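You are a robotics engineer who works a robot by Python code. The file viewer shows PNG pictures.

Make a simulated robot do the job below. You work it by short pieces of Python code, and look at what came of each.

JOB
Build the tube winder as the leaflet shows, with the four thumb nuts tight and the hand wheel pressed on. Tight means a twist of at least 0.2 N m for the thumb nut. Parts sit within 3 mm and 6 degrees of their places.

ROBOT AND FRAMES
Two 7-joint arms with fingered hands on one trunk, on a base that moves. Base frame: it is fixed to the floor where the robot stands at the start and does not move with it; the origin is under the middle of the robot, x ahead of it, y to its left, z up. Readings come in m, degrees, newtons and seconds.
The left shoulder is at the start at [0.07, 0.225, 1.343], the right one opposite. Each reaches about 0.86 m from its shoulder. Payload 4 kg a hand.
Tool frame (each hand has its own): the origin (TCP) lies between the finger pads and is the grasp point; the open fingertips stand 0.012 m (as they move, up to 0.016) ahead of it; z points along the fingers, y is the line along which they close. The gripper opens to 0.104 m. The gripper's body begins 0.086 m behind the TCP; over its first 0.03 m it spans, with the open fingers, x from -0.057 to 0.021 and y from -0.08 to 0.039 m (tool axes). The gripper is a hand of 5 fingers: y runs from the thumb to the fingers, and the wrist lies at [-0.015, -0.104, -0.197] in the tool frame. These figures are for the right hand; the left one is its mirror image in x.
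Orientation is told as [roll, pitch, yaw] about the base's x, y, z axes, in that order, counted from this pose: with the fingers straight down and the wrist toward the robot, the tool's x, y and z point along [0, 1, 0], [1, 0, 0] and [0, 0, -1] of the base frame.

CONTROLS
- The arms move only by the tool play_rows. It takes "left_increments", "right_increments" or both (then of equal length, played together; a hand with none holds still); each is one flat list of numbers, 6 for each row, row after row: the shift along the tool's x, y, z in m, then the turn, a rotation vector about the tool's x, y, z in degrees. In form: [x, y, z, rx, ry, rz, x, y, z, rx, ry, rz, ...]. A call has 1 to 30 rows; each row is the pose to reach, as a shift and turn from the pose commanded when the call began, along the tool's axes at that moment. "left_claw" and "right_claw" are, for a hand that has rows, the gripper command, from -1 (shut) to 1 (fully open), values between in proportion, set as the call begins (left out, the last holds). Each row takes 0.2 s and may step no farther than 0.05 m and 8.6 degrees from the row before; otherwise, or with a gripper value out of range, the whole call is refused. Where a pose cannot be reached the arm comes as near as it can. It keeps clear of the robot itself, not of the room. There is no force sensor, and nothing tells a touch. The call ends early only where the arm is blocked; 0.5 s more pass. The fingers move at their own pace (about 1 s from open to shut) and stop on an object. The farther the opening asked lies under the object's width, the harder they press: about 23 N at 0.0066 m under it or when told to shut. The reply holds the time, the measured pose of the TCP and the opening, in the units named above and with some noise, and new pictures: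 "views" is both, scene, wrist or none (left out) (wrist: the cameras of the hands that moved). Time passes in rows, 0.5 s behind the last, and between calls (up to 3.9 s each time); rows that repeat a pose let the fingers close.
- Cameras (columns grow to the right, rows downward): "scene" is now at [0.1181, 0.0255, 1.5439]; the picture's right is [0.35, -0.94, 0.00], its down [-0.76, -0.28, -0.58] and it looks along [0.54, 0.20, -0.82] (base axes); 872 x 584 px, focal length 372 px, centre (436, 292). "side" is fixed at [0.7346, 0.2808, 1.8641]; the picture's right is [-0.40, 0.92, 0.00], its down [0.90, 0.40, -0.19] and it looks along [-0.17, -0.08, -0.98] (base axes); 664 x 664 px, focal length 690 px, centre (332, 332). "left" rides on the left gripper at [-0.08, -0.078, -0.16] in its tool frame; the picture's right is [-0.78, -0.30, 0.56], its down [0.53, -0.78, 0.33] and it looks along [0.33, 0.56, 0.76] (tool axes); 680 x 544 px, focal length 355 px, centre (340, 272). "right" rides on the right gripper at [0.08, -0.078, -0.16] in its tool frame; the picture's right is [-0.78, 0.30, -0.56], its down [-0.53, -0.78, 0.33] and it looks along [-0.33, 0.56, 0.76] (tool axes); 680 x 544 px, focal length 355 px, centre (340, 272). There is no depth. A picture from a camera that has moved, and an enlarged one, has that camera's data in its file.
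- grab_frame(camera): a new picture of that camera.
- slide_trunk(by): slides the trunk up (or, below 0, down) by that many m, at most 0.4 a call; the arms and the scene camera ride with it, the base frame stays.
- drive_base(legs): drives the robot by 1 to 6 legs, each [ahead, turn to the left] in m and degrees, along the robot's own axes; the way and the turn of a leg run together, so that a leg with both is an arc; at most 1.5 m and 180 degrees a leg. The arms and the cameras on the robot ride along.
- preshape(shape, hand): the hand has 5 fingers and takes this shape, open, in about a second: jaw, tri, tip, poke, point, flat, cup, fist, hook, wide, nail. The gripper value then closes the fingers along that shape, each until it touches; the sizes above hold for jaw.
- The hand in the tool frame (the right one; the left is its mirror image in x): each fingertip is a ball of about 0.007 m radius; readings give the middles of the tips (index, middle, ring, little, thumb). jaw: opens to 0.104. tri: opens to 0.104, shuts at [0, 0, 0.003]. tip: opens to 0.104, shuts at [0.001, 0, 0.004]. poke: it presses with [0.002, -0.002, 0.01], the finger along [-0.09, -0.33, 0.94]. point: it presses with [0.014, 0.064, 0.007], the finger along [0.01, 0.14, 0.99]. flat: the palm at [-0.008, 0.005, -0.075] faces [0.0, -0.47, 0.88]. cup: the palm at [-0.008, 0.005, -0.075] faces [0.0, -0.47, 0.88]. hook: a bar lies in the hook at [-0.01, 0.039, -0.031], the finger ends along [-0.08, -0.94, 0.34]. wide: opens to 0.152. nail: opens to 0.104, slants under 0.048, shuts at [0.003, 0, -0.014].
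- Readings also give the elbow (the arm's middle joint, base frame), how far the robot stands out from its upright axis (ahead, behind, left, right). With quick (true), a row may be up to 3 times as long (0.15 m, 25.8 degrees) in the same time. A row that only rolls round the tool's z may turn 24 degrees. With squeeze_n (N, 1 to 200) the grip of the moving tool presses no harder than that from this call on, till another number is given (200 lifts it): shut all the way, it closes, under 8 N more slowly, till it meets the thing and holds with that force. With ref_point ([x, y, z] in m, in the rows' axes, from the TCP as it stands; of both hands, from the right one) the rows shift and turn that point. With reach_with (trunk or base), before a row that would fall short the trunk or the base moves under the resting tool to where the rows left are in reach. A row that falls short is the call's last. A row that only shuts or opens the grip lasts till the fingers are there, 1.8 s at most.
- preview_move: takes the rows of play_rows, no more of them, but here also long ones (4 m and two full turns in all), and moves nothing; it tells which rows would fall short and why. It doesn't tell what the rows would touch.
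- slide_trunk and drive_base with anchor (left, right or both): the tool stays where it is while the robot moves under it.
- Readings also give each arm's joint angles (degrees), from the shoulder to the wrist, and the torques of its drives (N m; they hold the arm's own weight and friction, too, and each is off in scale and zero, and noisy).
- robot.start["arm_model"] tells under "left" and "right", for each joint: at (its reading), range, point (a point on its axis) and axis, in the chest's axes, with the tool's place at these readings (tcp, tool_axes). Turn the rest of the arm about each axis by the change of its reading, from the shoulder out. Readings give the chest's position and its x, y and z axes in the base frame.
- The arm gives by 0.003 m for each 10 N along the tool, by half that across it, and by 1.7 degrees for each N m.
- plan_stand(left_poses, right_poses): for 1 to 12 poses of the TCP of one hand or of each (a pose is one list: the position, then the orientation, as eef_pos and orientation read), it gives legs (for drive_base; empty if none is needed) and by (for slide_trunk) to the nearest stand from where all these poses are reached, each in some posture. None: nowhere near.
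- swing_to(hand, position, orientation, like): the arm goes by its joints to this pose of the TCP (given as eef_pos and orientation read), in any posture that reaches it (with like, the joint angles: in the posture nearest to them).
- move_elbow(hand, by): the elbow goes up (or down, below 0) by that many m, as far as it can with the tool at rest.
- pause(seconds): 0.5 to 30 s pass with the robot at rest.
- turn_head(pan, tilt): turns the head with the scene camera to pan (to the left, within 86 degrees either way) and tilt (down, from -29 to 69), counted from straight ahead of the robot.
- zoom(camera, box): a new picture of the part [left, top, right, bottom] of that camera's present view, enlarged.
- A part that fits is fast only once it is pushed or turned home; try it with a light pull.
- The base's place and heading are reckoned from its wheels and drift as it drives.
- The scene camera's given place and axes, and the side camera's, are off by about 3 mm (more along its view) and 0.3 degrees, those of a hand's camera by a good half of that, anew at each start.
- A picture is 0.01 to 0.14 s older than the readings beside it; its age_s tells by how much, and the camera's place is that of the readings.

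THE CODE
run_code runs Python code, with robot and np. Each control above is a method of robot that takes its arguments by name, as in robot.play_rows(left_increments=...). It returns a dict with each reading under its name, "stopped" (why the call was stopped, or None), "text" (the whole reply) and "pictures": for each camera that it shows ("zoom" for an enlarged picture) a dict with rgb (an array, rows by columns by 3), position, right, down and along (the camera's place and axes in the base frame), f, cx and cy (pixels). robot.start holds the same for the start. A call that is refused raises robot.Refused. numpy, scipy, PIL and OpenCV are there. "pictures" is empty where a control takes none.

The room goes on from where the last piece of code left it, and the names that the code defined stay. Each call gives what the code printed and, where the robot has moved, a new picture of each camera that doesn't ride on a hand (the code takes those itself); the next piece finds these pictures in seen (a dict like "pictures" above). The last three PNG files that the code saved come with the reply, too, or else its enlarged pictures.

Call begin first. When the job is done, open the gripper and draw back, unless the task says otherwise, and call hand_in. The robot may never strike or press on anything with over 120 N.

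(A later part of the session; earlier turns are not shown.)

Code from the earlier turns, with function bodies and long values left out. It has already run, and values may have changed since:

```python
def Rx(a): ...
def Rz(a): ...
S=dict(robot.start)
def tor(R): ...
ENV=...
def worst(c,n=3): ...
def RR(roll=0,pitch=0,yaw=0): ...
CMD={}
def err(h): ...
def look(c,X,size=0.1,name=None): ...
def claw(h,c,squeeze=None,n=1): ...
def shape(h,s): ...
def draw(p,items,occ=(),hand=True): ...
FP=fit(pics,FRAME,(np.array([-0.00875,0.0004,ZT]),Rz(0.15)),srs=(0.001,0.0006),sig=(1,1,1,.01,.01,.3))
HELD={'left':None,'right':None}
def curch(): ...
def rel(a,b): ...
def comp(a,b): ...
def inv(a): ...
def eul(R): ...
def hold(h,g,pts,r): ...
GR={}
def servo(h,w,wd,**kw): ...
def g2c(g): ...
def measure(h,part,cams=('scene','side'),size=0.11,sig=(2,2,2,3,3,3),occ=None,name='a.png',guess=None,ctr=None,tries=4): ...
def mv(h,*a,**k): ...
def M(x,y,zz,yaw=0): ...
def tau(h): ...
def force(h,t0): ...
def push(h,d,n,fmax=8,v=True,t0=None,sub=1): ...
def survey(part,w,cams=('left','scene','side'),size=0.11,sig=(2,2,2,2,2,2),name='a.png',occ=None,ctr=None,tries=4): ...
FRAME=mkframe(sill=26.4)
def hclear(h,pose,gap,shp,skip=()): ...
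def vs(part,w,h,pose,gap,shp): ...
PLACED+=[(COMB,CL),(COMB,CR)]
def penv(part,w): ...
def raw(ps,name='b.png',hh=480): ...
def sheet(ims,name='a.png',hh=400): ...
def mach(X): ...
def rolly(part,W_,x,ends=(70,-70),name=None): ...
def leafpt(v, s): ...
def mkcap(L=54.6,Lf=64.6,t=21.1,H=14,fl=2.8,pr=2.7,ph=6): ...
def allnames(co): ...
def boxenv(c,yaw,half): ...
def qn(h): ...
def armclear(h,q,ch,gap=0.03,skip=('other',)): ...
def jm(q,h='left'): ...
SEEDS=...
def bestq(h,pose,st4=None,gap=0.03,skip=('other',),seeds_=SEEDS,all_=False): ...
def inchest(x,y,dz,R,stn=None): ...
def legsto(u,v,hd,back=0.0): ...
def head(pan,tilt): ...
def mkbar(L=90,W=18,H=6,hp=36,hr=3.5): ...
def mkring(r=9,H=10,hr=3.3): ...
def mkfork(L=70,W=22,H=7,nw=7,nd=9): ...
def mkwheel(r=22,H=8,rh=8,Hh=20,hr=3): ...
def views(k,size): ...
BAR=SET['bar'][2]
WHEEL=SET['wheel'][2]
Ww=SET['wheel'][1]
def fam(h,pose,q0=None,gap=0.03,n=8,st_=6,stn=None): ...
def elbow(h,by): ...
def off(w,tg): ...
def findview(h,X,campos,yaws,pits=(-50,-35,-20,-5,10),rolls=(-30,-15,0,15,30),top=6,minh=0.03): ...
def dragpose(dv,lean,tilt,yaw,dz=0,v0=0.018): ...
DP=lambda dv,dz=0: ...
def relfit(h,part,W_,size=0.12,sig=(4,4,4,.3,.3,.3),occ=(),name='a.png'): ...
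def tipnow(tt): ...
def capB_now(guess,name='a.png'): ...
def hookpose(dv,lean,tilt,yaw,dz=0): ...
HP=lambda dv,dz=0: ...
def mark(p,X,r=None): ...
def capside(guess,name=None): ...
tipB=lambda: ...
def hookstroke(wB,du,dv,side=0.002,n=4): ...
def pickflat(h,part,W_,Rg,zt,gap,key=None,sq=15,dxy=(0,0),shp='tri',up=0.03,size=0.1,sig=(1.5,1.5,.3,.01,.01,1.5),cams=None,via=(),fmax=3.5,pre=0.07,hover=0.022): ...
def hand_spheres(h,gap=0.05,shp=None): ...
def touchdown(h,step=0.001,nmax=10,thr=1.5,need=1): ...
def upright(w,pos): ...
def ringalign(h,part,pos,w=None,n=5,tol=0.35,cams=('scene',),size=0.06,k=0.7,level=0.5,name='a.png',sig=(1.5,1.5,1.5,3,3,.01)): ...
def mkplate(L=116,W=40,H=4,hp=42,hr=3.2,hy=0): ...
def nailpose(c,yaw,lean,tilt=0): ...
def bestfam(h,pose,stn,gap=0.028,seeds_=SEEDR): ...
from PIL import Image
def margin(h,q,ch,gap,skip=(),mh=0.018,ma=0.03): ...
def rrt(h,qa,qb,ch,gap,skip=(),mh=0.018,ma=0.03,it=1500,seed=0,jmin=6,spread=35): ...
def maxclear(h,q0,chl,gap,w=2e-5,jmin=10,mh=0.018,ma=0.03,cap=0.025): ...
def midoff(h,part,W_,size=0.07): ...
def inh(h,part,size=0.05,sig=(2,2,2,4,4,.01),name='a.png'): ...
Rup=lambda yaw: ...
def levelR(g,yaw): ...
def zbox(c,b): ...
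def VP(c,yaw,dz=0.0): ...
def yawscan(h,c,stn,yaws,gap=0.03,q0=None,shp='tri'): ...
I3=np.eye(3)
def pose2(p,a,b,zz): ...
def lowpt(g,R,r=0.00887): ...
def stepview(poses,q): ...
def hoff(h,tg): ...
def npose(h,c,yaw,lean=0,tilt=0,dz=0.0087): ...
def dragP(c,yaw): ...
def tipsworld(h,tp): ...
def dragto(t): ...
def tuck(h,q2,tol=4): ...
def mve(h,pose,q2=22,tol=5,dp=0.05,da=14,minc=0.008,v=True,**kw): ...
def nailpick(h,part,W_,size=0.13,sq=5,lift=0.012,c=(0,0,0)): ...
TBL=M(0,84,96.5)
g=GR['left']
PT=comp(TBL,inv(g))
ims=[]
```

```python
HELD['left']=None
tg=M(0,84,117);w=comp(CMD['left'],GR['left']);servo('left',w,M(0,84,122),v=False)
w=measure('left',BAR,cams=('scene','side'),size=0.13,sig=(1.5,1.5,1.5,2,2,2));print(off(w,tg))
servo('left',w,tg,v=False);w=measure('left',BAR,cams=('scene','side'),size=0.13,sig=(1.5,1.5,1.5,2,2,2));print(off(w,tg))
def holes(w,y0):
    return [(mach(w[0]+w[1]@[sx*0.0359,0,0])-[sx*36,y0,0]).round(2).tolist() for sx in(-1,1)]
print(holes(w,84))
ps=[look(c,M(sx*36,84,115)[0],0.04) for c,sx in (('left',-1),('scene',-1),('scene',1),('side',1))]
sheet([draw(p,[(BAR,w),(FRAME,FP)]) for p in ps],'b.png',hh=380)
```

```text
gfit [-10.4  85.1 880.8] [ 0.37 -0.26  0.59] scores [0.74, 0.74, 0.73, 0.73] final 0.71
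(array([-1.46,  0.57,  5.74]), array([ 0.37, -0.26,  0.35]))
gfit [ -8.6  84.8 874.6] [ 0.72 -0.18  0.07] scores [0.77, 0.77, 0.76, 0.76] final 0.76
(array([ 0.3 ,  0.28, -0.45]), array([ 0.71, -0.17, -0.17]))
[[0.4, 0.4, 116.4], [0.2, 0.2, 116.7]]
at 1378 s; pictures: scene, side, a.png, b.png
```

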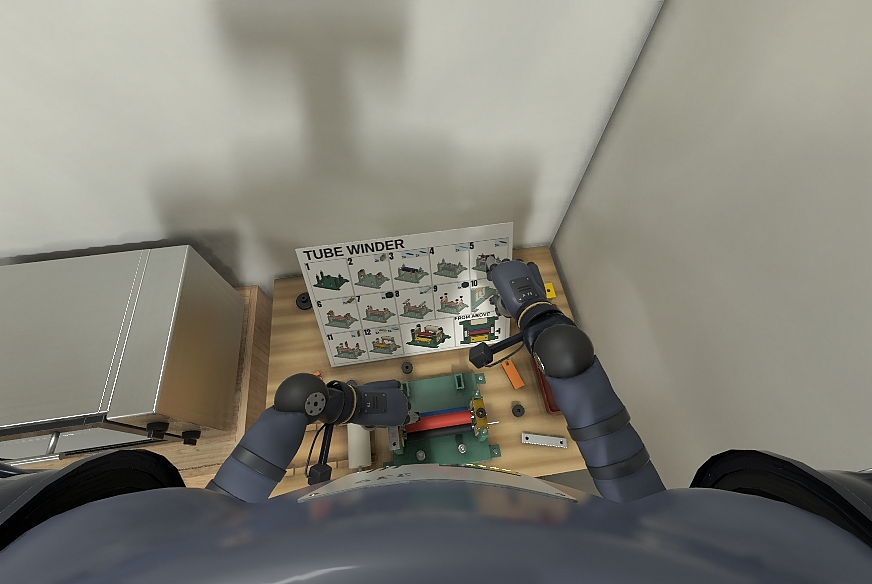

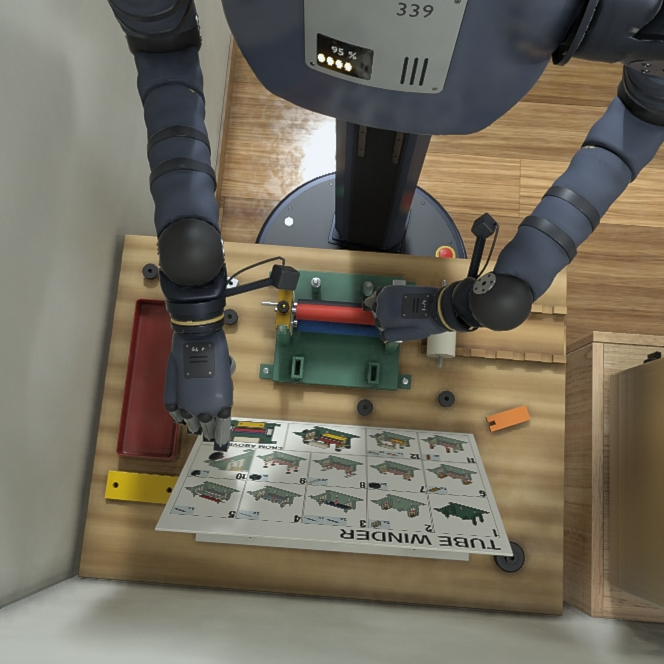

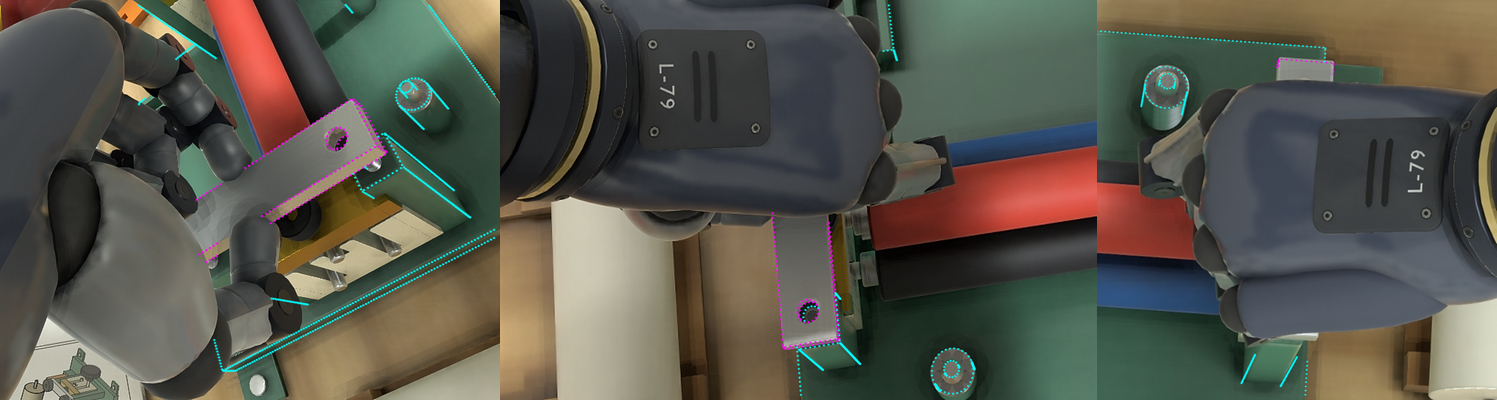

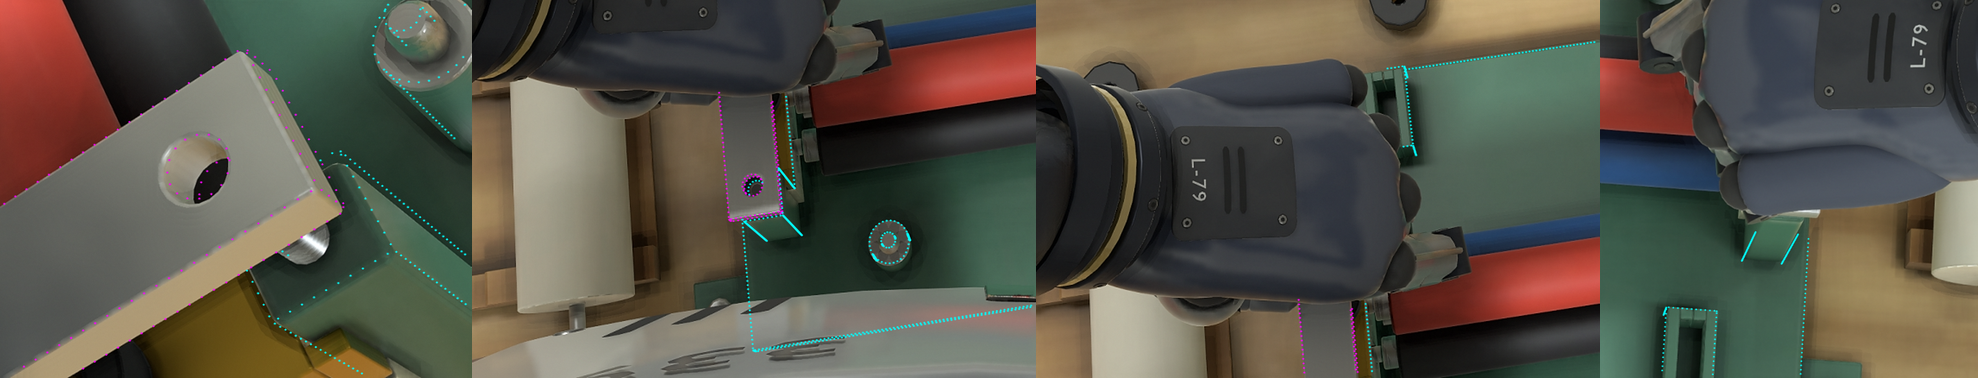

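```python
def bstep(h,y0,dz,cams=('scene',),k=0.6,t0=None):
    w=bstep.w;tg=M(0,y0,0);d=(tg[0]-w[0])[:2]*k
    ok=push(h,[d[0],d[1],dz],1,fmax=99,v=False,t0=t0);g0=GR[h]
    w=measure(h,BAR,cams=cams,size=0.13,sig=(1,1,1,2,2,2),tries=3);bstep.w=w
    print(holes(w,y0),'roll',off(w,tg)[1],'inhand moved',((GR[h][0]-g0[0])*1000).round(1),'F',np.round(force(h,t0),1),'err',err(h)[0],S[h+'_finger_gap']);return w
bstep.w=w;t0=tau('left')
for i in range(4):
    w=bstep('left',84,-0.0018,t0=t0)
    if abs(off(w,tg)[1][1])>2.5:break
```

```text
gfit [ -9.3  85.1 873.5] [ 0.64 -0.38  0.15] scores [0.77, 0.77, 0.77] final 0.75
[[-0.3, 0.6, 115.2], [-0.5, 0.5, 115.6]] roll [ 0.64 -0.37 -0.09] inhand moved [0.3 0.  0. ] F [ 0.8 -0.4  0.1] err [0.1 0.1 0.6] 0.0133
gfit [ -8.6  84.  871.1] [ 0.61 -0.35  0.08] scores [0.8, 0.8, 0.8] final 0.78
[[0.4, -0.4, 112.8], [0.2, -0.6, 113.3]] roll [ 0.61 -0.34 -0.15] inhand moved [-0. -0. -0.] F [-0.8  1.2  0.2] err [0.7 0.5 0.5] 0.0133
gfit [ -9.4  84.1 869.9] [ 0.74 -0.32  0.1 ] scores [0.79, 0.79, 0.78] final 0.76
[[-0.3, -0.4, 111.7], [-0.5, -0.6, 112.1]] roll [ 0.73 -0.32 -0.14] inhand moved [0. 0. 0.] F [ 0.7 -0.2 -0.2] err [ 0.3 -1.5  0.3] 0.0133
gfit [ -9.3  85.1 867.7] [ 0.58 -0.32  0.08] scores [0.82, 0.82, 0.81] final 0.79
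[[-0.3, 0.7, 109.4], [-0.5, 0.5, 109.8]] roll [ 0.58 -0.31 -0.16] inhand moved [0. 0. 0.] F [-1.2  0.7  0.2] err [-0.8  0.3 -0.5] 0.0133
at 1379 s; pictures: scene, side, a.png
```

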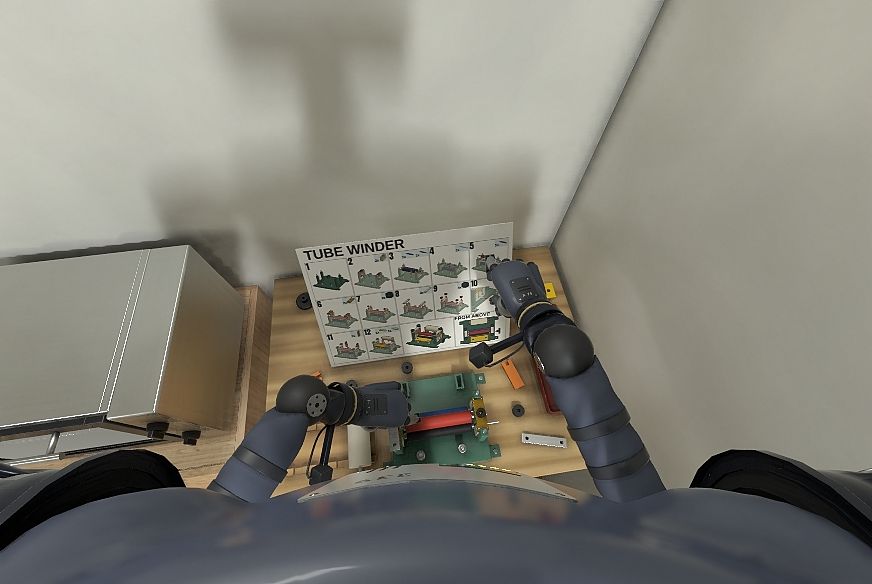

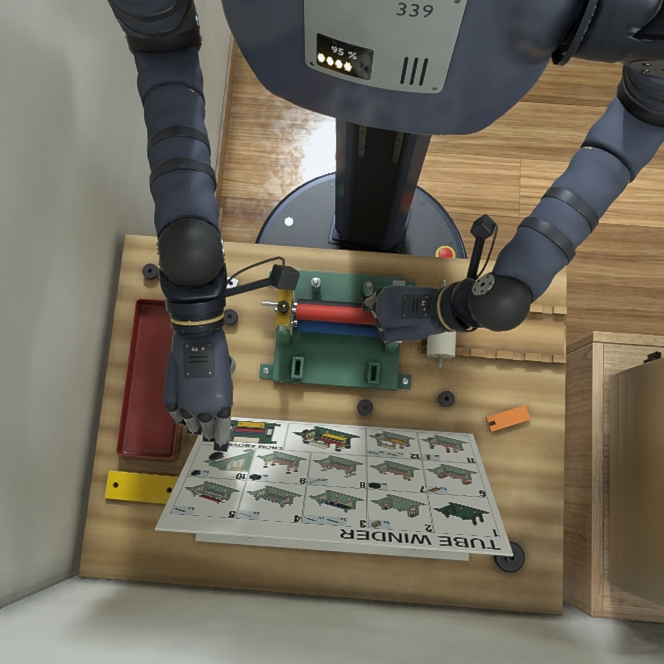

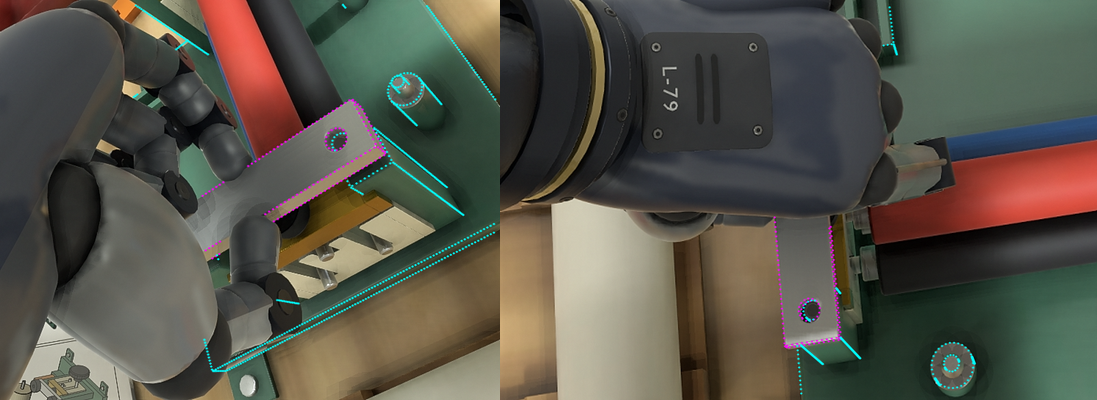

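```python
for i in range(5):
    zb=mach(w[0])[2];dz=-min(0.0035,(zb-95.5)/1000)
    w=bstep('left',84,dz,t0=t0,k=0.3)
    if force('left',t0)[2]>3 or mach(w[0])[2]<96.8:break
```

```text
gfit [ -8.3  84.9 864.3] [ 0.54 -0.3   0.19] scores [0.79, 0.79, 0.79] final 0.76
[[0.8, 0.3, 106.1], [0.6, 0.3, 106.5]] roll [ 0.54 -0.29 -0.05] inhand moved [-0.   0.   0.1] F [-1.2  1.6  1.8] err [ 1.1 -0.2  1.2] 0.0133
gfit [ -9.2  85.1 861.2] [ 0.64 -0.51  0.14] scores [0.78, 0.78, 0.78] final 0.75
[[-0.2, 0.6, 102.9], [-0.4, 0.5, 103.5]] roll [ 0.64 -0.51 -0.09] inhand moved [ 0.  -0.1 -0.2] F [0.4 0.7 0.1] err [0.2 0.6 1.1] 0.0133
gfit [ -8.6  84.1 857.5] [ 1.04 -0.34  0.18] scores [0.78, 0.78, 0.78] final 0.75
[[0.4, -0.4, 99.3], [0.2, -0.5, 99.7]] roll [ 1.04 -0.33 -0.06] inhand moved [-0.1 -0.1 -0.1] F [-0.4  2.4  1.9] err [0.9 0.6 0.6] 0.0133
gfit [ -9.4  84.  854.1] [0.98 0.03 0.11] scores [0.8, 0.8, 0.8] final 0.79
[[-0.4, -0.4, 96.1], [-0.6, -0.6, 96.0]] roll [ 0.98  0.04 -0.13] inhand moved [-0.1 -0.1 -0.3] F [-0.7  1.4  1.3] err [-0.8 -0.6 -0.4] 0.0133
at 1382 s; pictures: scene, side, a.png
```

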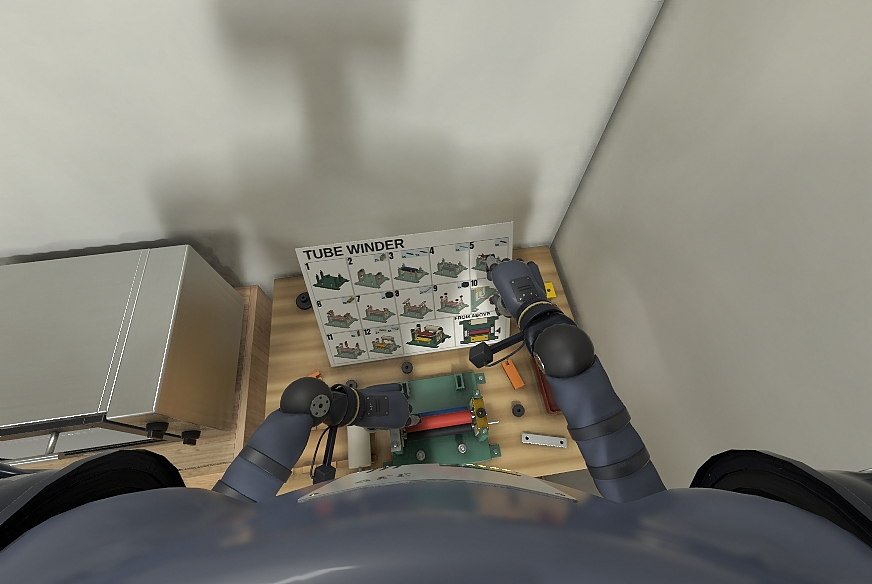

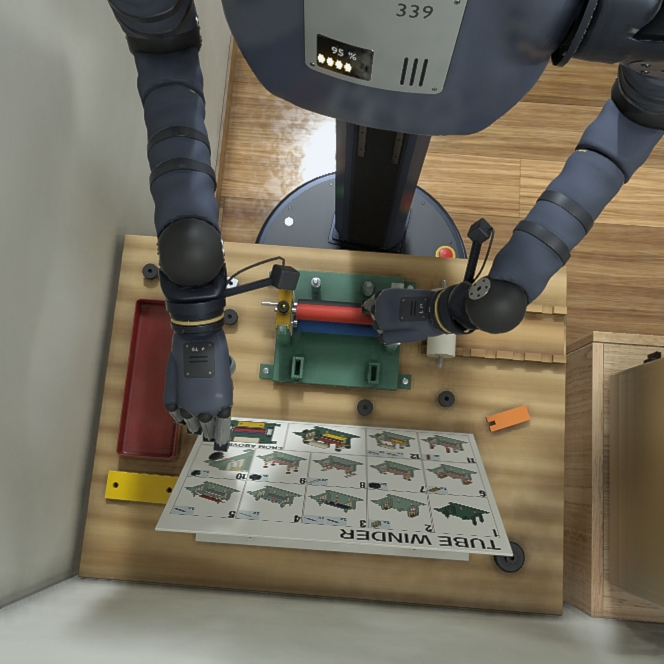

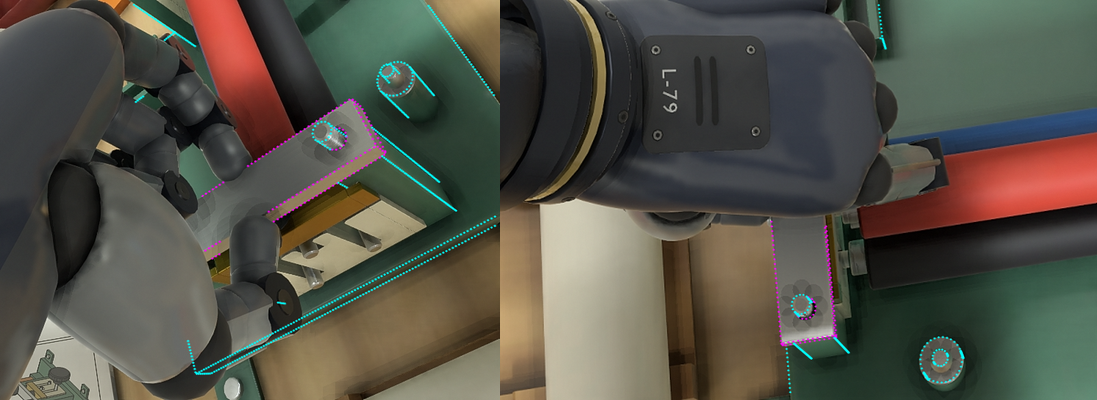

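```python
claw('left',g2c(0.028),n=3)
mv('left',d=[0,0,0.05],step=0.01,free=False,check=False)
WBL=survey(BAR,M(0,84,96),cams=('left','scene'),size=0.13,sig=(1,1,1,1,1,1));print(holes(WBL,84),eul(WBL[1]))
PLACED.append((BAR,WBL));ENV['BarL']=penv(BAR,WBL)
p=look('left',M(-30,84,100)[0],0.05);Image.fromarray(p['rgb']).save('b.png')
```

```text
left [-0.0052  0.0828  0.8995] [ -0.3  -1.2 -90.8] err [ 0.2 -0.  -0.2] [-0.01 -0.17  0.11] gap 0.0281 q [-26  19 -20 120  41 -70 -63] [(0.037, 'postL', 'hand19'), (0.055, 'spL', 'hand26')]
gfit [ -8.8  84.  854.1] [ 0.35 -0.56  0.09] scores [0.79, 0.79, 0.79, 0.78] final 0.77
[[0.2, -0.5, 95.7], [0.0, -0.7, 96.4]] [ 0.35 -0.56  0.09]
at 1385 s; pictures: scene, side, a.png, b.png
```

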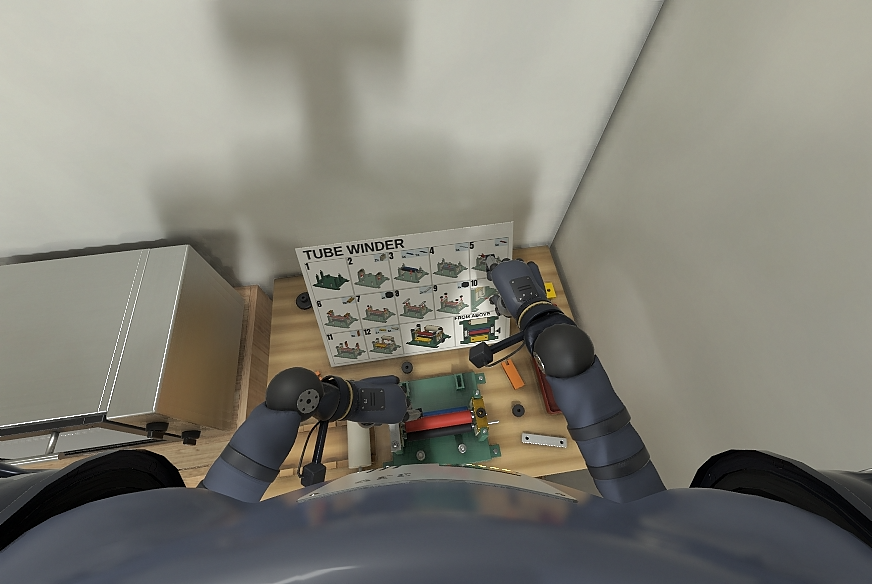

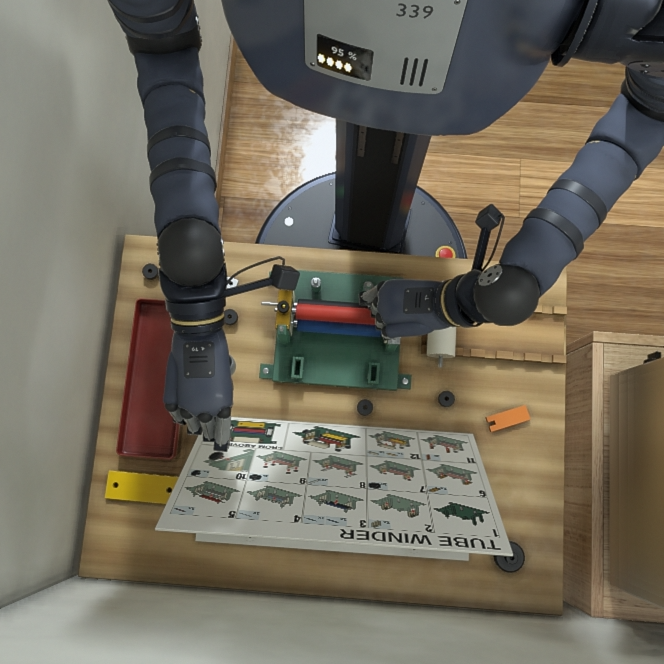

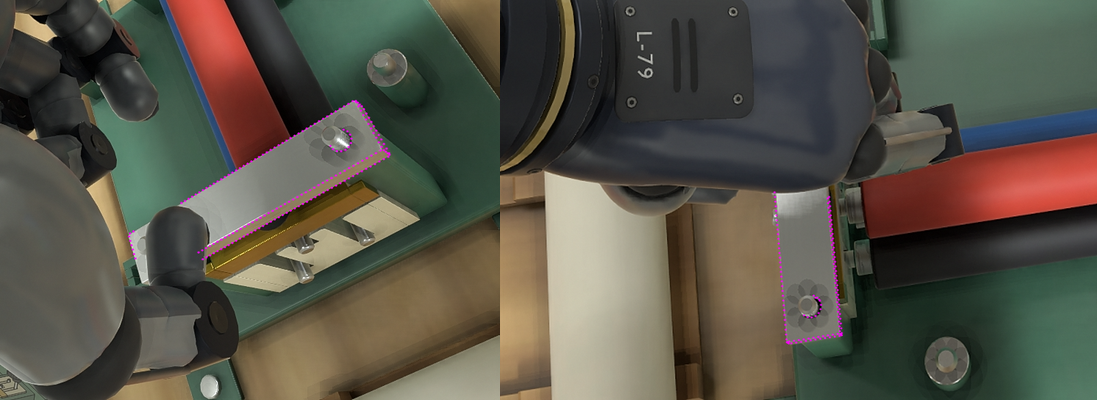

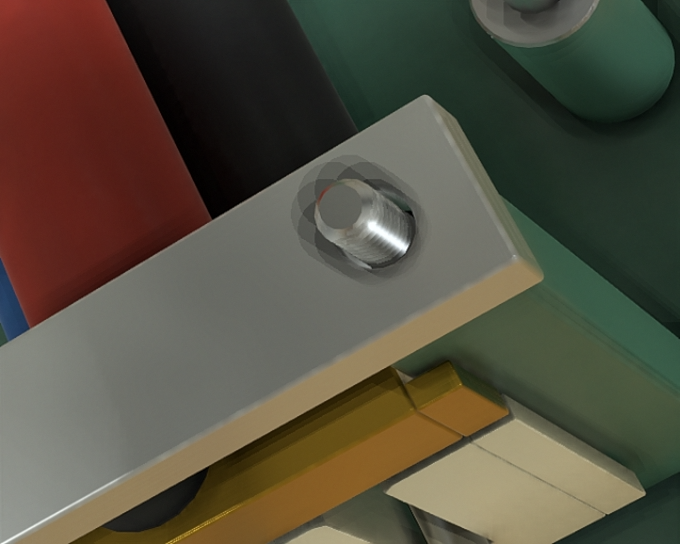

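```python
Ww=survey(WHEEL,Ww,cams=('scene','side'),size=0.09,sig=(3,3,.3,.01,.01,.01));Ww=(np.array([*Ww[0][:2],0.759]),I3)
fw=ENV.pop('wheel')
for zz in (1.41,1.36,1.32):
  for yaw in (-50,-40,-30):
    for pit in (0,-15):
      R=RR(0,0,yaw)@Rx(0) if pit==0 else Rz(yaw)@RR(0,pit,0)
      pose=(Ww[0]+[0,0,0.0225],R);print(zz,yaw,pit,worst(hclear('left',pose,0.03,'tri',('table','other')),2),bestfam('left',pose,(*curch()[:2],zz,-8),seeds_=SEEDS))
ENV['wheel']=fw
```

```text
gfit [333.7 287.4 758.2] [ 0.  0. -0.] scores [0.53, 0.53, 0.53, 0.53] final 0.53
1.41 -50 0 [(0.0213, 'oven', 0), (0.0219, 'back', 13)] (38, [23, 23, -12, 40, 71, -47, -78], (0.023, 'oven', 'fore6'))
1.41 -50 -15 [(-0.0151, 'oven', 0), (0.0303, 'back', 43)] (2, [29, 32, -54, 30, 147, -39, -115], (-0.013, 'oven', 'fore6'))
1.41 -40 0 [(0.0247, 'back', 13), (0.0322, 'oven', 0)] (49, [18, 22, -9, 47, 63, -42, -64], (0.034, 'oven', 'fore5'))
1.41 -40 -15 [(0.0018, 'oven', 0), (0.0339, 'back', 43)] (18, [15, 20, 0, 42, 88, -41, -94], (0.003, 'oven', 'fore6'))
1.41 -30 0 [(0.0247, 'leaf', 3), (0.0278, 'back', 29)] (62, [15, 19, -3, 52, 50, -39, -50], (0.047, 'oven', 'fore5'))
1.41 -30 -15 [(0.0219, 'oven', 0), (0.0368, 'back', 29)] (39, [10, 18, 2, 50, 81, -32, -82], (0.024, 'oven', 'fore6'))
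1.36 -50 0 [(0.0213, 'oven', 0), (0.0219, 'back', 13)] (38, [17, 20, 2, 57, 55, -58, -69], (0.023, 'oven', 'fore6'))
1.36 -50 -15 [(-0.0151, 'oven', 0), (0.0303, 'back', 43)] (2, [14, 26, -3, 52, 86, -50, -88], (-0.013, 'oven', 'fore6'))
1.36 -40 0 [(0.0247, 'back', 13), (0.0322, 'oven', 0)] (49, [14, 18, 5, 62, 48, -55, -58], (0.034, 'oven', 'fore6'))
1.36 -40 -15 [(0.0018, 'oven', 0), (0.0339, 'back', 43)] (18, [9, 23, 0, 60, 78, -43, -76], (0.003, 'oven', 'fore6'))
1.36 -30 0 [(0.0247, 'leaf', 3), (0.0278, 'back', 29)] (62, [11, 16, 5, 66, 41, -50, -45], (0.047, 'oven', 'fore5'))
1.36 -30 -15 [(0.0219, 'oven', 0), (0.0368, 'back', 29)] (39, [5, 20, 3, 66, 68, -36, -63], (0.024, 'oven', 'fore6'))
1.32 -50 0 [(0.0213, 'oven', 0), (0.0219, 'back', 13)] (38, [15, 18, 9, 67, 48, -67, -65], (0.023, 'oven', 'fore6'))
1.32 -50 -15 [(-0.0151, 'oven', 0), (0.0303, 'back', 43)] (2, [11, 24, 4, 63, 76, -56, -78], (-0.013, 'oven', 'fore6'))
1.32 -40 0 [(0.0247, 'back', 13), (0.0322, 'oven', 0)] (49, [12, 15, 11, 71, 42, -63, -55], (0.034, 'oven', 'fore6'))
1.32 -40 -15 [(0.0018, 'oven', 0), (0.0339, 'back', 43)] (18, [6, 21, 7, 70, 68, -49, -68], (0.003, 'oven', 'fore6'))
1.32 -30 0 [(0.0247, 'leaf', 3), (0.0278, 'back', 29)] (62, [10, 16, 8, 75, 37, -58, -41], (0.047, 'oven', 'fore5'))
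1.32 -30 -15 [(0.0219, 'oven', 0), (0.0368, 'back', 29)] (39, [3, 16, 12, 76, 57, -45, -57], (0.024, 'oven', 'fore6'))
at 1385 s; pictures: a.png
```

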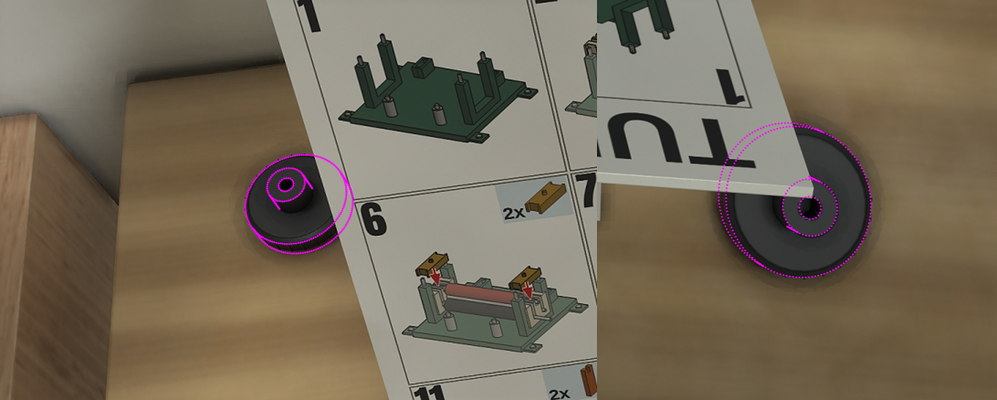

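```python
mve('left',(np.array([0.10,0.24,0.91]),RR(0,0,-45)),q2=20,tol=8,dp=0.12,da=25)
shape('left','tri');claw('left',g2c(0.034),n=3)
PW=(Ww[0]+[0,0,0.0235],RR(0,0,-36))
mve('left',(np.array([0.22,0.29,0.86]),PW[1]),q2=19,dp=0.08)
fw=ENV.pop('wheel')
mve('left',(PW[0]+[0,0,0.03],PW[1]),q2=19,dp=0.06)
d=midoff('left',WHEEL,Ww,size=0.08);print(S['left_fingertips'])
```

```text
left [0.1002 0.24   0.91  ] [  0.  -0. -45.] q [-30.  16.   9. 119.  43. -61. -43.] (0.048, 'torso', 'up3') [(0.09, 'leaf', 43), (0.1191, 'oven', 1)] err [ 1.5  0.1 -0.4]
left [0.22   0.2899 0.86  ] [ -0.  -0. -36.] q [-10.  18.  10.  93.  44. -57. -45.] (0.052, 'torso', 'up3') [(0.0296, 'leaf', 22), (0.0575, 'oven', 1)] err [ 0.4 -0.5 -0.1]
left [0.3338 0.2874 0.8125] [  0.  -0. -36.] q [ 14.  17.   4.  59.  47. -50. -55.] (0.042, 'oven', 'fore6') [(0.0261, 'back', 13), (0.0398, 'oven', 0)] err [ 0.5 -0.1  0.4]
gfit [336.2 287.2 759.1] [-0.13  0.06 -0.  ] scores [0.51, 0.51, 0.51, 0.51, 0.51, 0.51] final 0.5
true-cmd [-1.5 -1.   2.3]
mid-part [-4.  -3.7 52.9] tool [ -5.1  -1.  -52.9] [ 0.5 -0.1  0.4]
[[-0.0076, 0.0243, 0.0037], [0.0088, 0.0241, 0.0046], [0.0242, -0.007, -0.0559], [0.0365, -0.0085, -0.0623], [0.0003, -0.0253, 0.0022]]
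at 1396 s; pictures: scene, side, a.png
```

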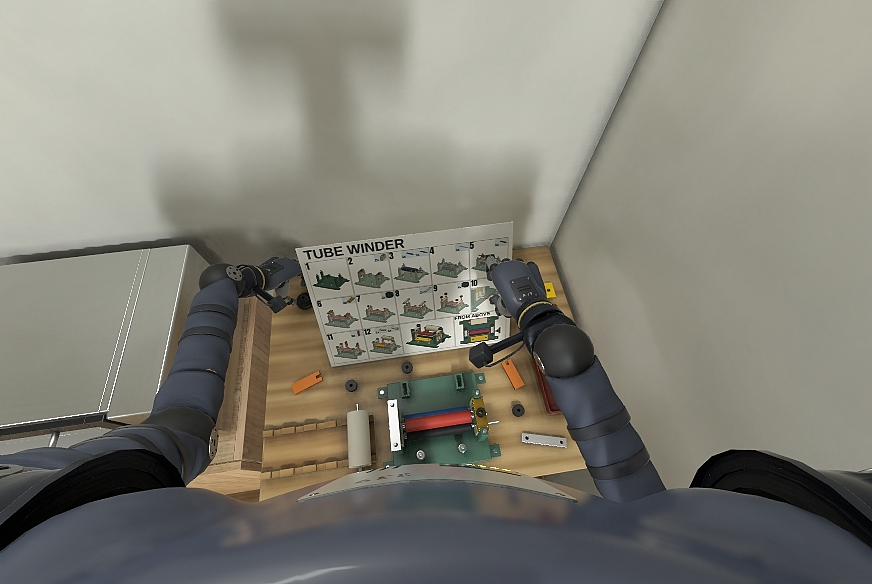

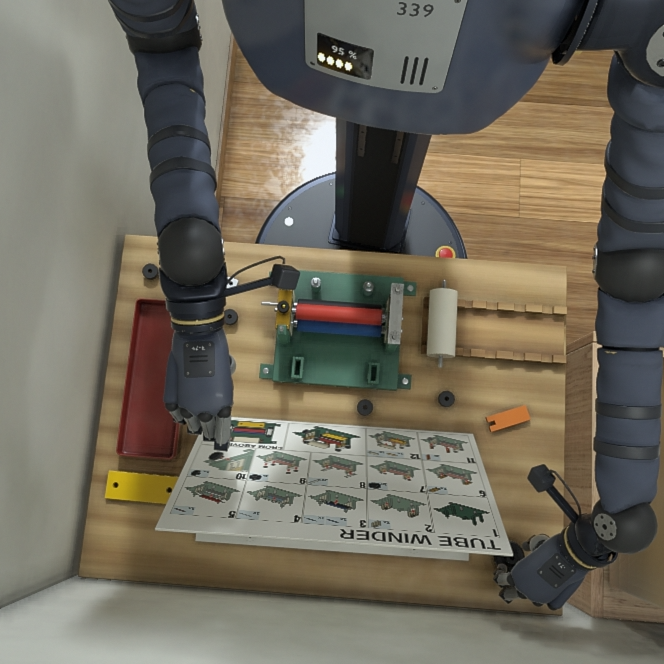

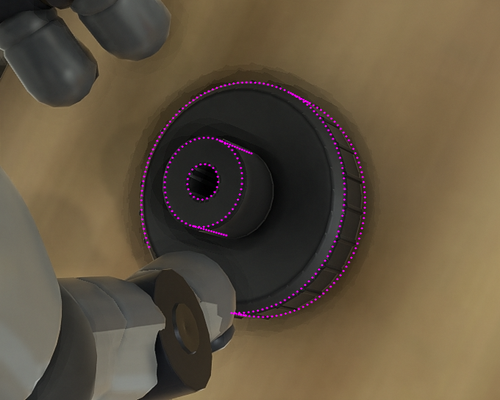

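```python
def tcpoff(h,part,W_,size=0.08,sig=(4,4,0.5,0.3,0.3,0.01)):
    tp=relfit(h,part,W_,size=size,sig=sig);d=tp[0]-W_[0];print('tcp-part',(d*1000).round(1),err(h)[0]);return d
d=tcpoff('left',WHEEL,Ww);pw1=look('left',Ww[0]+[0,0,0.01],0.065)
mv('left',d=[-d[0],-d[1],0.030-d[2]],step=0.008,free=False,check=False,v=False)
d=tcpoff('left',WHEEL,Ww);pw2=look('left',Ww[0]+[0,0,0.01],0.065)
ok=push('left',[-d[0]*0.7,-d[1]*0.7,0.021-d[2]],6,fmax=3.5);d=tcpoff('left',WHEEL,Ww)
raw([pw1,pw2],'b.png',hh=600)
```

```text
gfit [336.2 287.2 759. ] [-0.25  0.16 -0.  ] scores [0.52, 0.51, 0.51, 0.51, 0.51, 0.51] final 0.51
true-cmd [-1.5 -1.   2.4]
tcp-part [-1.5 -1.  55.9] [ 0.5 -0.1  0.4]
gfit [335.1 287.7 758.9] [-0.09  0.08 -0.  ] scores [0.52, 0.52, 0.52, 0.52, 0.52, 0.52] final 0.5
true-cmd [-0.6 -0.3  1. ]
tcp-part [ 1.   0.6 28.6] [ 0.9  0.5 -0.5]
1.3 [-0.0, 0.0, 0.0] [-0.5, -0.3, 0.1]
2.5 [-1.0, -0.2, 0.0] [1.1, -1.4, 0.5]
3.8 [-1.0, -0.3, 1.2] [1.2, -0.1, -0.3]
5.1 [0.4, 0.1, 2.2] [1.1, -0.1, 0.6]
6.4 [-2.4, -0.5, 4.5] [1.4, -0.9, 3.2]
contact at (np.float64(6.4), [-2.4, -0.5, 4.5], [1.4, -0.9, 3.2])
gfit [336.  287.6 759. ] [-0.26  0.17 -0.  ] scores [0.49, 0.49, 0.49, 0.49, 0.49, 0.48] final 0.49
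true-cmd [-0.2 -1.3  4. ]
tcp-part [ 0.8 -0.7 25.3] [ 1.4 -0.9  3.2]
at 1399 s; pictures: scene, side, a.png, b.png
```

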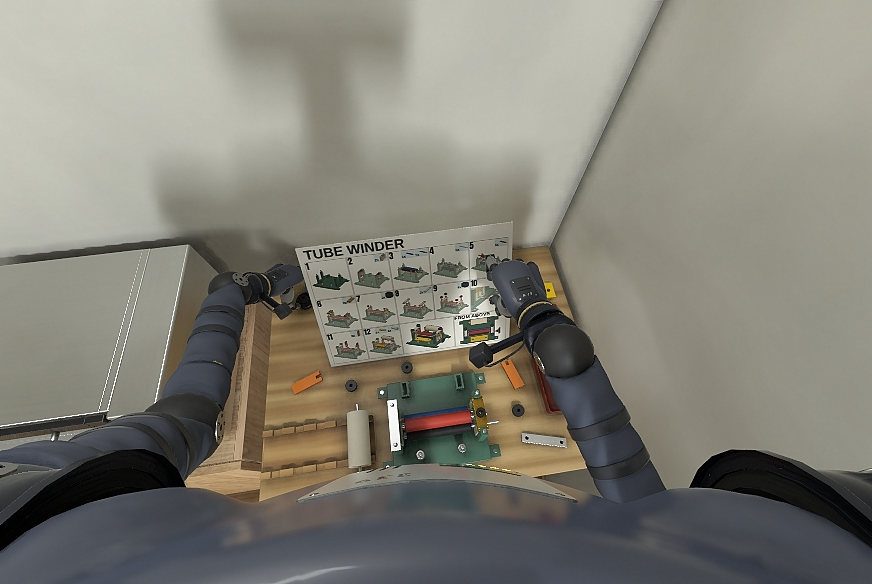

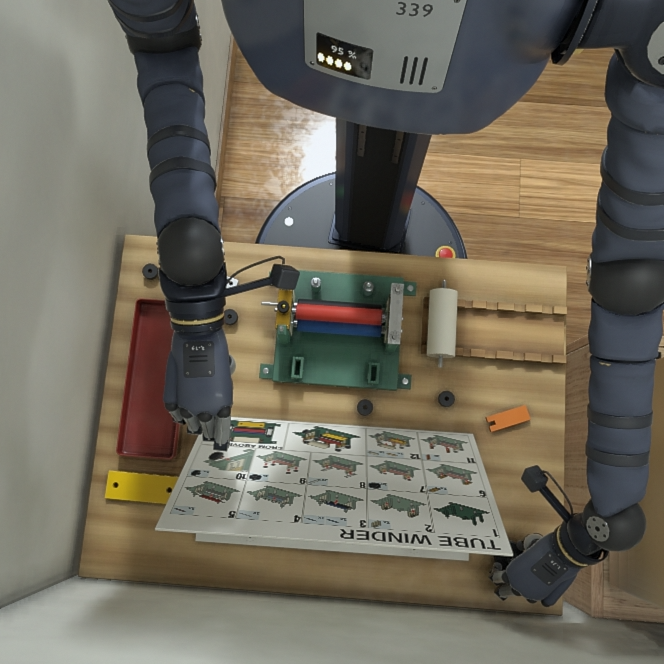

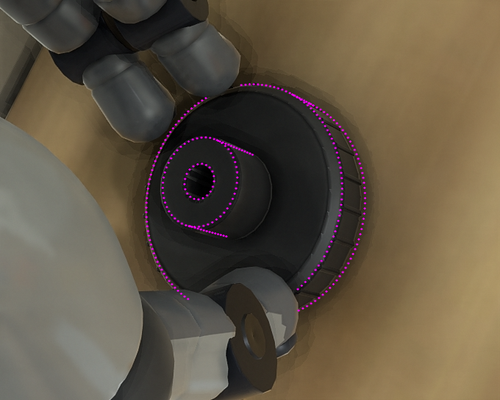

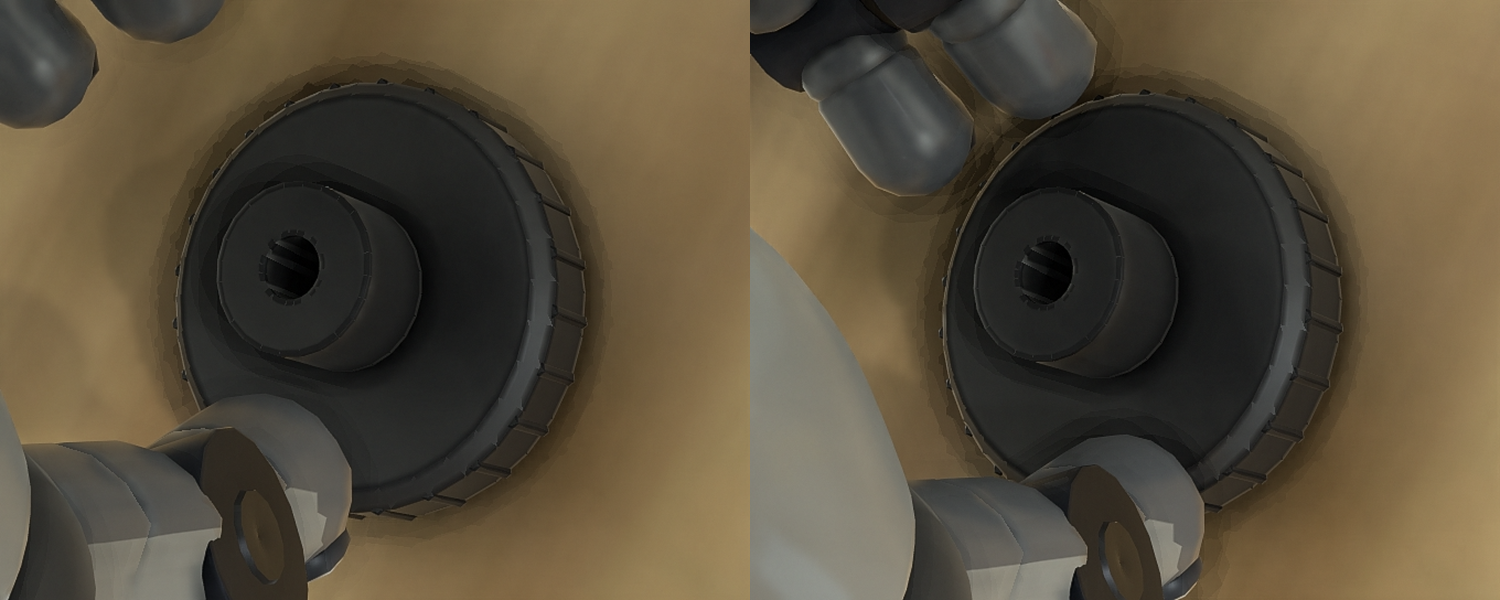

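```python
mv('left',d=[0,0,0.008],step=0.004,free=False,check=False,v=False)
claw('left',g2c(0.060),n=3);print(S['left_fingertips'],worst(hclear('left',(Ww[0]+[0,0,0.013],CMD['left'][1]),0.06,'tri',('table','other')),3))
d=tcpoff('left',WHEEL,Ww)
mv('left',d=[-d[0],-d[1],0.019-d[2]],step=0.006,free=False,check=False,v=False)
d=tcpoff('left',WHEEL,Ww)
ok=push('left',[-d[0]*0.7,-d[1]*0.7,0.010-d[2]],6,fmax=3.5);d=tcpoff('left',WHEEL,Ww)
```

```text
[[-0.0091, 0.037, 0.0042], [0.0088, 0.0375, 0.004], [0.0242, -0.007, -0.0559], [0.0365, -0.0085, -0.0623], [-0.0002, -0.0382, 0.0028]] [(0.0238, 'back', 29), (0.0321, 'leaf', 3), (0.0374, 'oven', 0)]
gfit [337.1 285.9 758.9] [-0.17  0.25 -0.  ] scores [0.52, 0.52, 0.51, 0.51, 0.51, 0.51] final 0.52
true-cmd [-1.8 -0.4 -0.1]
tcp-part [-0.8  0.2 29.2] [ 1.3 -1.2 -0.5]
gfit [336.6 285.8 758.9] [-0.23  0.2  -0.  ] scores [0.51, 0.51, 0.51, 0.51, 0.51, 0.5] final 0.52
true-cmd [-1.2 -0.   0.2]
tcp-part [ 0.6  0.4 19.3] [1.  0.5 1.2]
1.6 [-0.0, 0.0, 0.0] [1.1, 0.2, -0.1]
3.1 [-0.5, -0.2, 1.0] [0.7, 0.9, 0.6]
4.7 [-1.6, -1.5, 1.7] [1.5, -0.8, -1.4]
6.2 [2.6, 1.3, -2.5] [1.6, 0.6, -0.1]
7.8 [2.0, -0.1, 0.8] [2.1, 0.5, 1.1]
9.3 [-1.1, 0.8, 4.8] [2.1, 0.1, 2.5]
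contact at (np.float64(9.3), [-1.1, 0.8, 4.8], [2.1, 0.1, 2.5])
gfit [336.1 286.9 759. ] [-0.12  0.07 -0.  ] scores [0.52, 0.52, 0.52, 0.52, 0.52, 0.52] final 0.52
true-cmd [-0.8 -0.5  4. ]
tcp-part [ 0.6 -0.3 13.7] [2.1 0.1 2.5]
at 1405 s; pictures: scene, side, a.png
```

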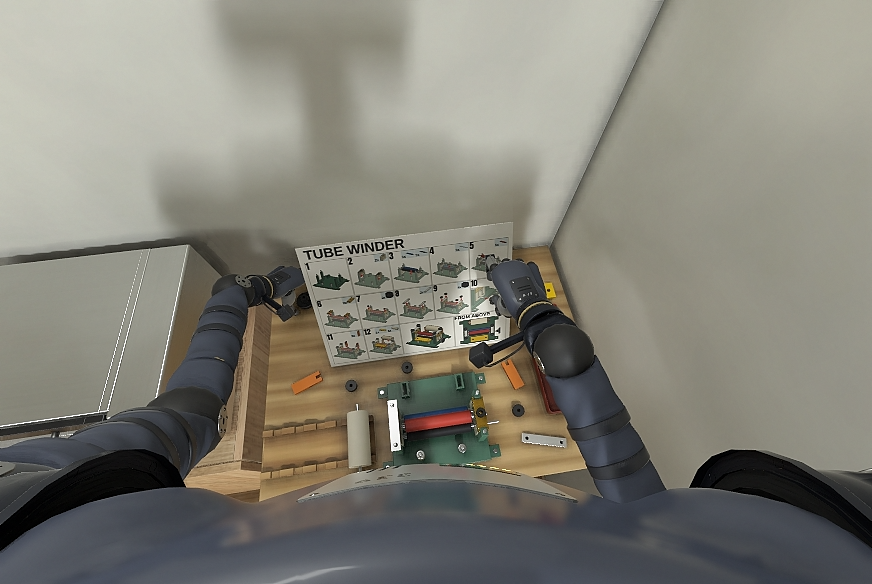

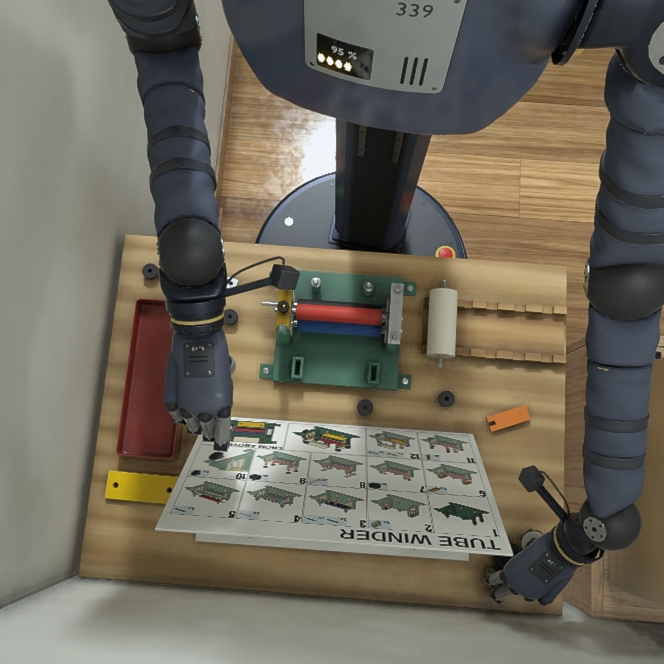

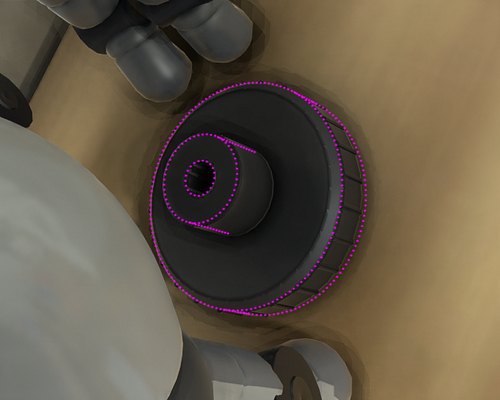

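```python
mv('left',d=[0,0,0.0013],free=False,check=False,v=False)
print('gap',claw('left',-1,squeeze=8,n=4),S['left_fingertips'],err('left')[0])
tp=relfit('left',WHEEL,Ww,size=0.08,sig=(4,4,.5,.01,.01,.01),name=None);GR['left']=rel(tp,Ww)
mv('left',d=[0,0,0.008],free=False,check=False,v=False,step=0.004);w=inh('left',WHEEL,size=0.08,name=None);i1=inh.im
mv('left',d=[-0.03,0,0.002],free=False,check=False,v=False,step=0.012);w=inh('left',WHEEL,size=0.08,name=None);i2=inh.im
mv('left',d=[-0.03,0,0.0],free=False,check=False,v=False,step=0.012);w=inh('left',WHEEL,size=0.08,name=None);sheet([i1,i2,inh.im],'a.png')
```

```text
gap 0.0401 [[-0.0096, 0.0272, 0.0037], [0.0079, 0.0267, 0.0036], [0.024, -0.0077, -0.0562], [0.0362, -0.008, -0.0631], [0.0001, -0.0293, 0.0033]] [ 2.  -0.4  0.2]
gfit [336.3 287.1 759.5] [ 0. -0. -0.] scores [0.5, 0.5, 0.5, 0.5, 0.5, 0.5] final 0.49
true-cmd [-0.8 -1.2  3.6]
gfit [336.8 288.2 761.8] [ 0.39 -0.2  -0.21] scores [0.51, 0.5, 0.5, 0.5, 0.5] final 0.5
inh [ 1.3 -0.5 15.7] axis [-0.002  0.    -1.   ] moved [0.8 0.6 1.1] [-0.2  0.3 -0. ] gap 0.0391
gfit [306.3 288.7 764.8] [-0.18  1.   -0.12] scores [0.5, 0.5, 0.5, 0.5, 0.5] final 0.5
inh [ 0.8 -1.  15.4] axis [ 0.017  0.013 -1.   ] moved [-0.5 -0.4 -0.3] [ 0.7 -1.1 -0. ] gap 0.0388
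gfit [275.6 287.7 764.5] [-0.34  1.04 -0.15] scores [0.49, 0.49, 0.49, 0.49, 0.48] final 0.49
inh [ 0.8 -0.9 15.5] axis [ 0.018  0.012 -1.   ] moved [-0.   0.1  0. ] [-0.1 -0.1 -0. ] gap 0.0388
at 1410 s; pictures: scene, side, a.png
```

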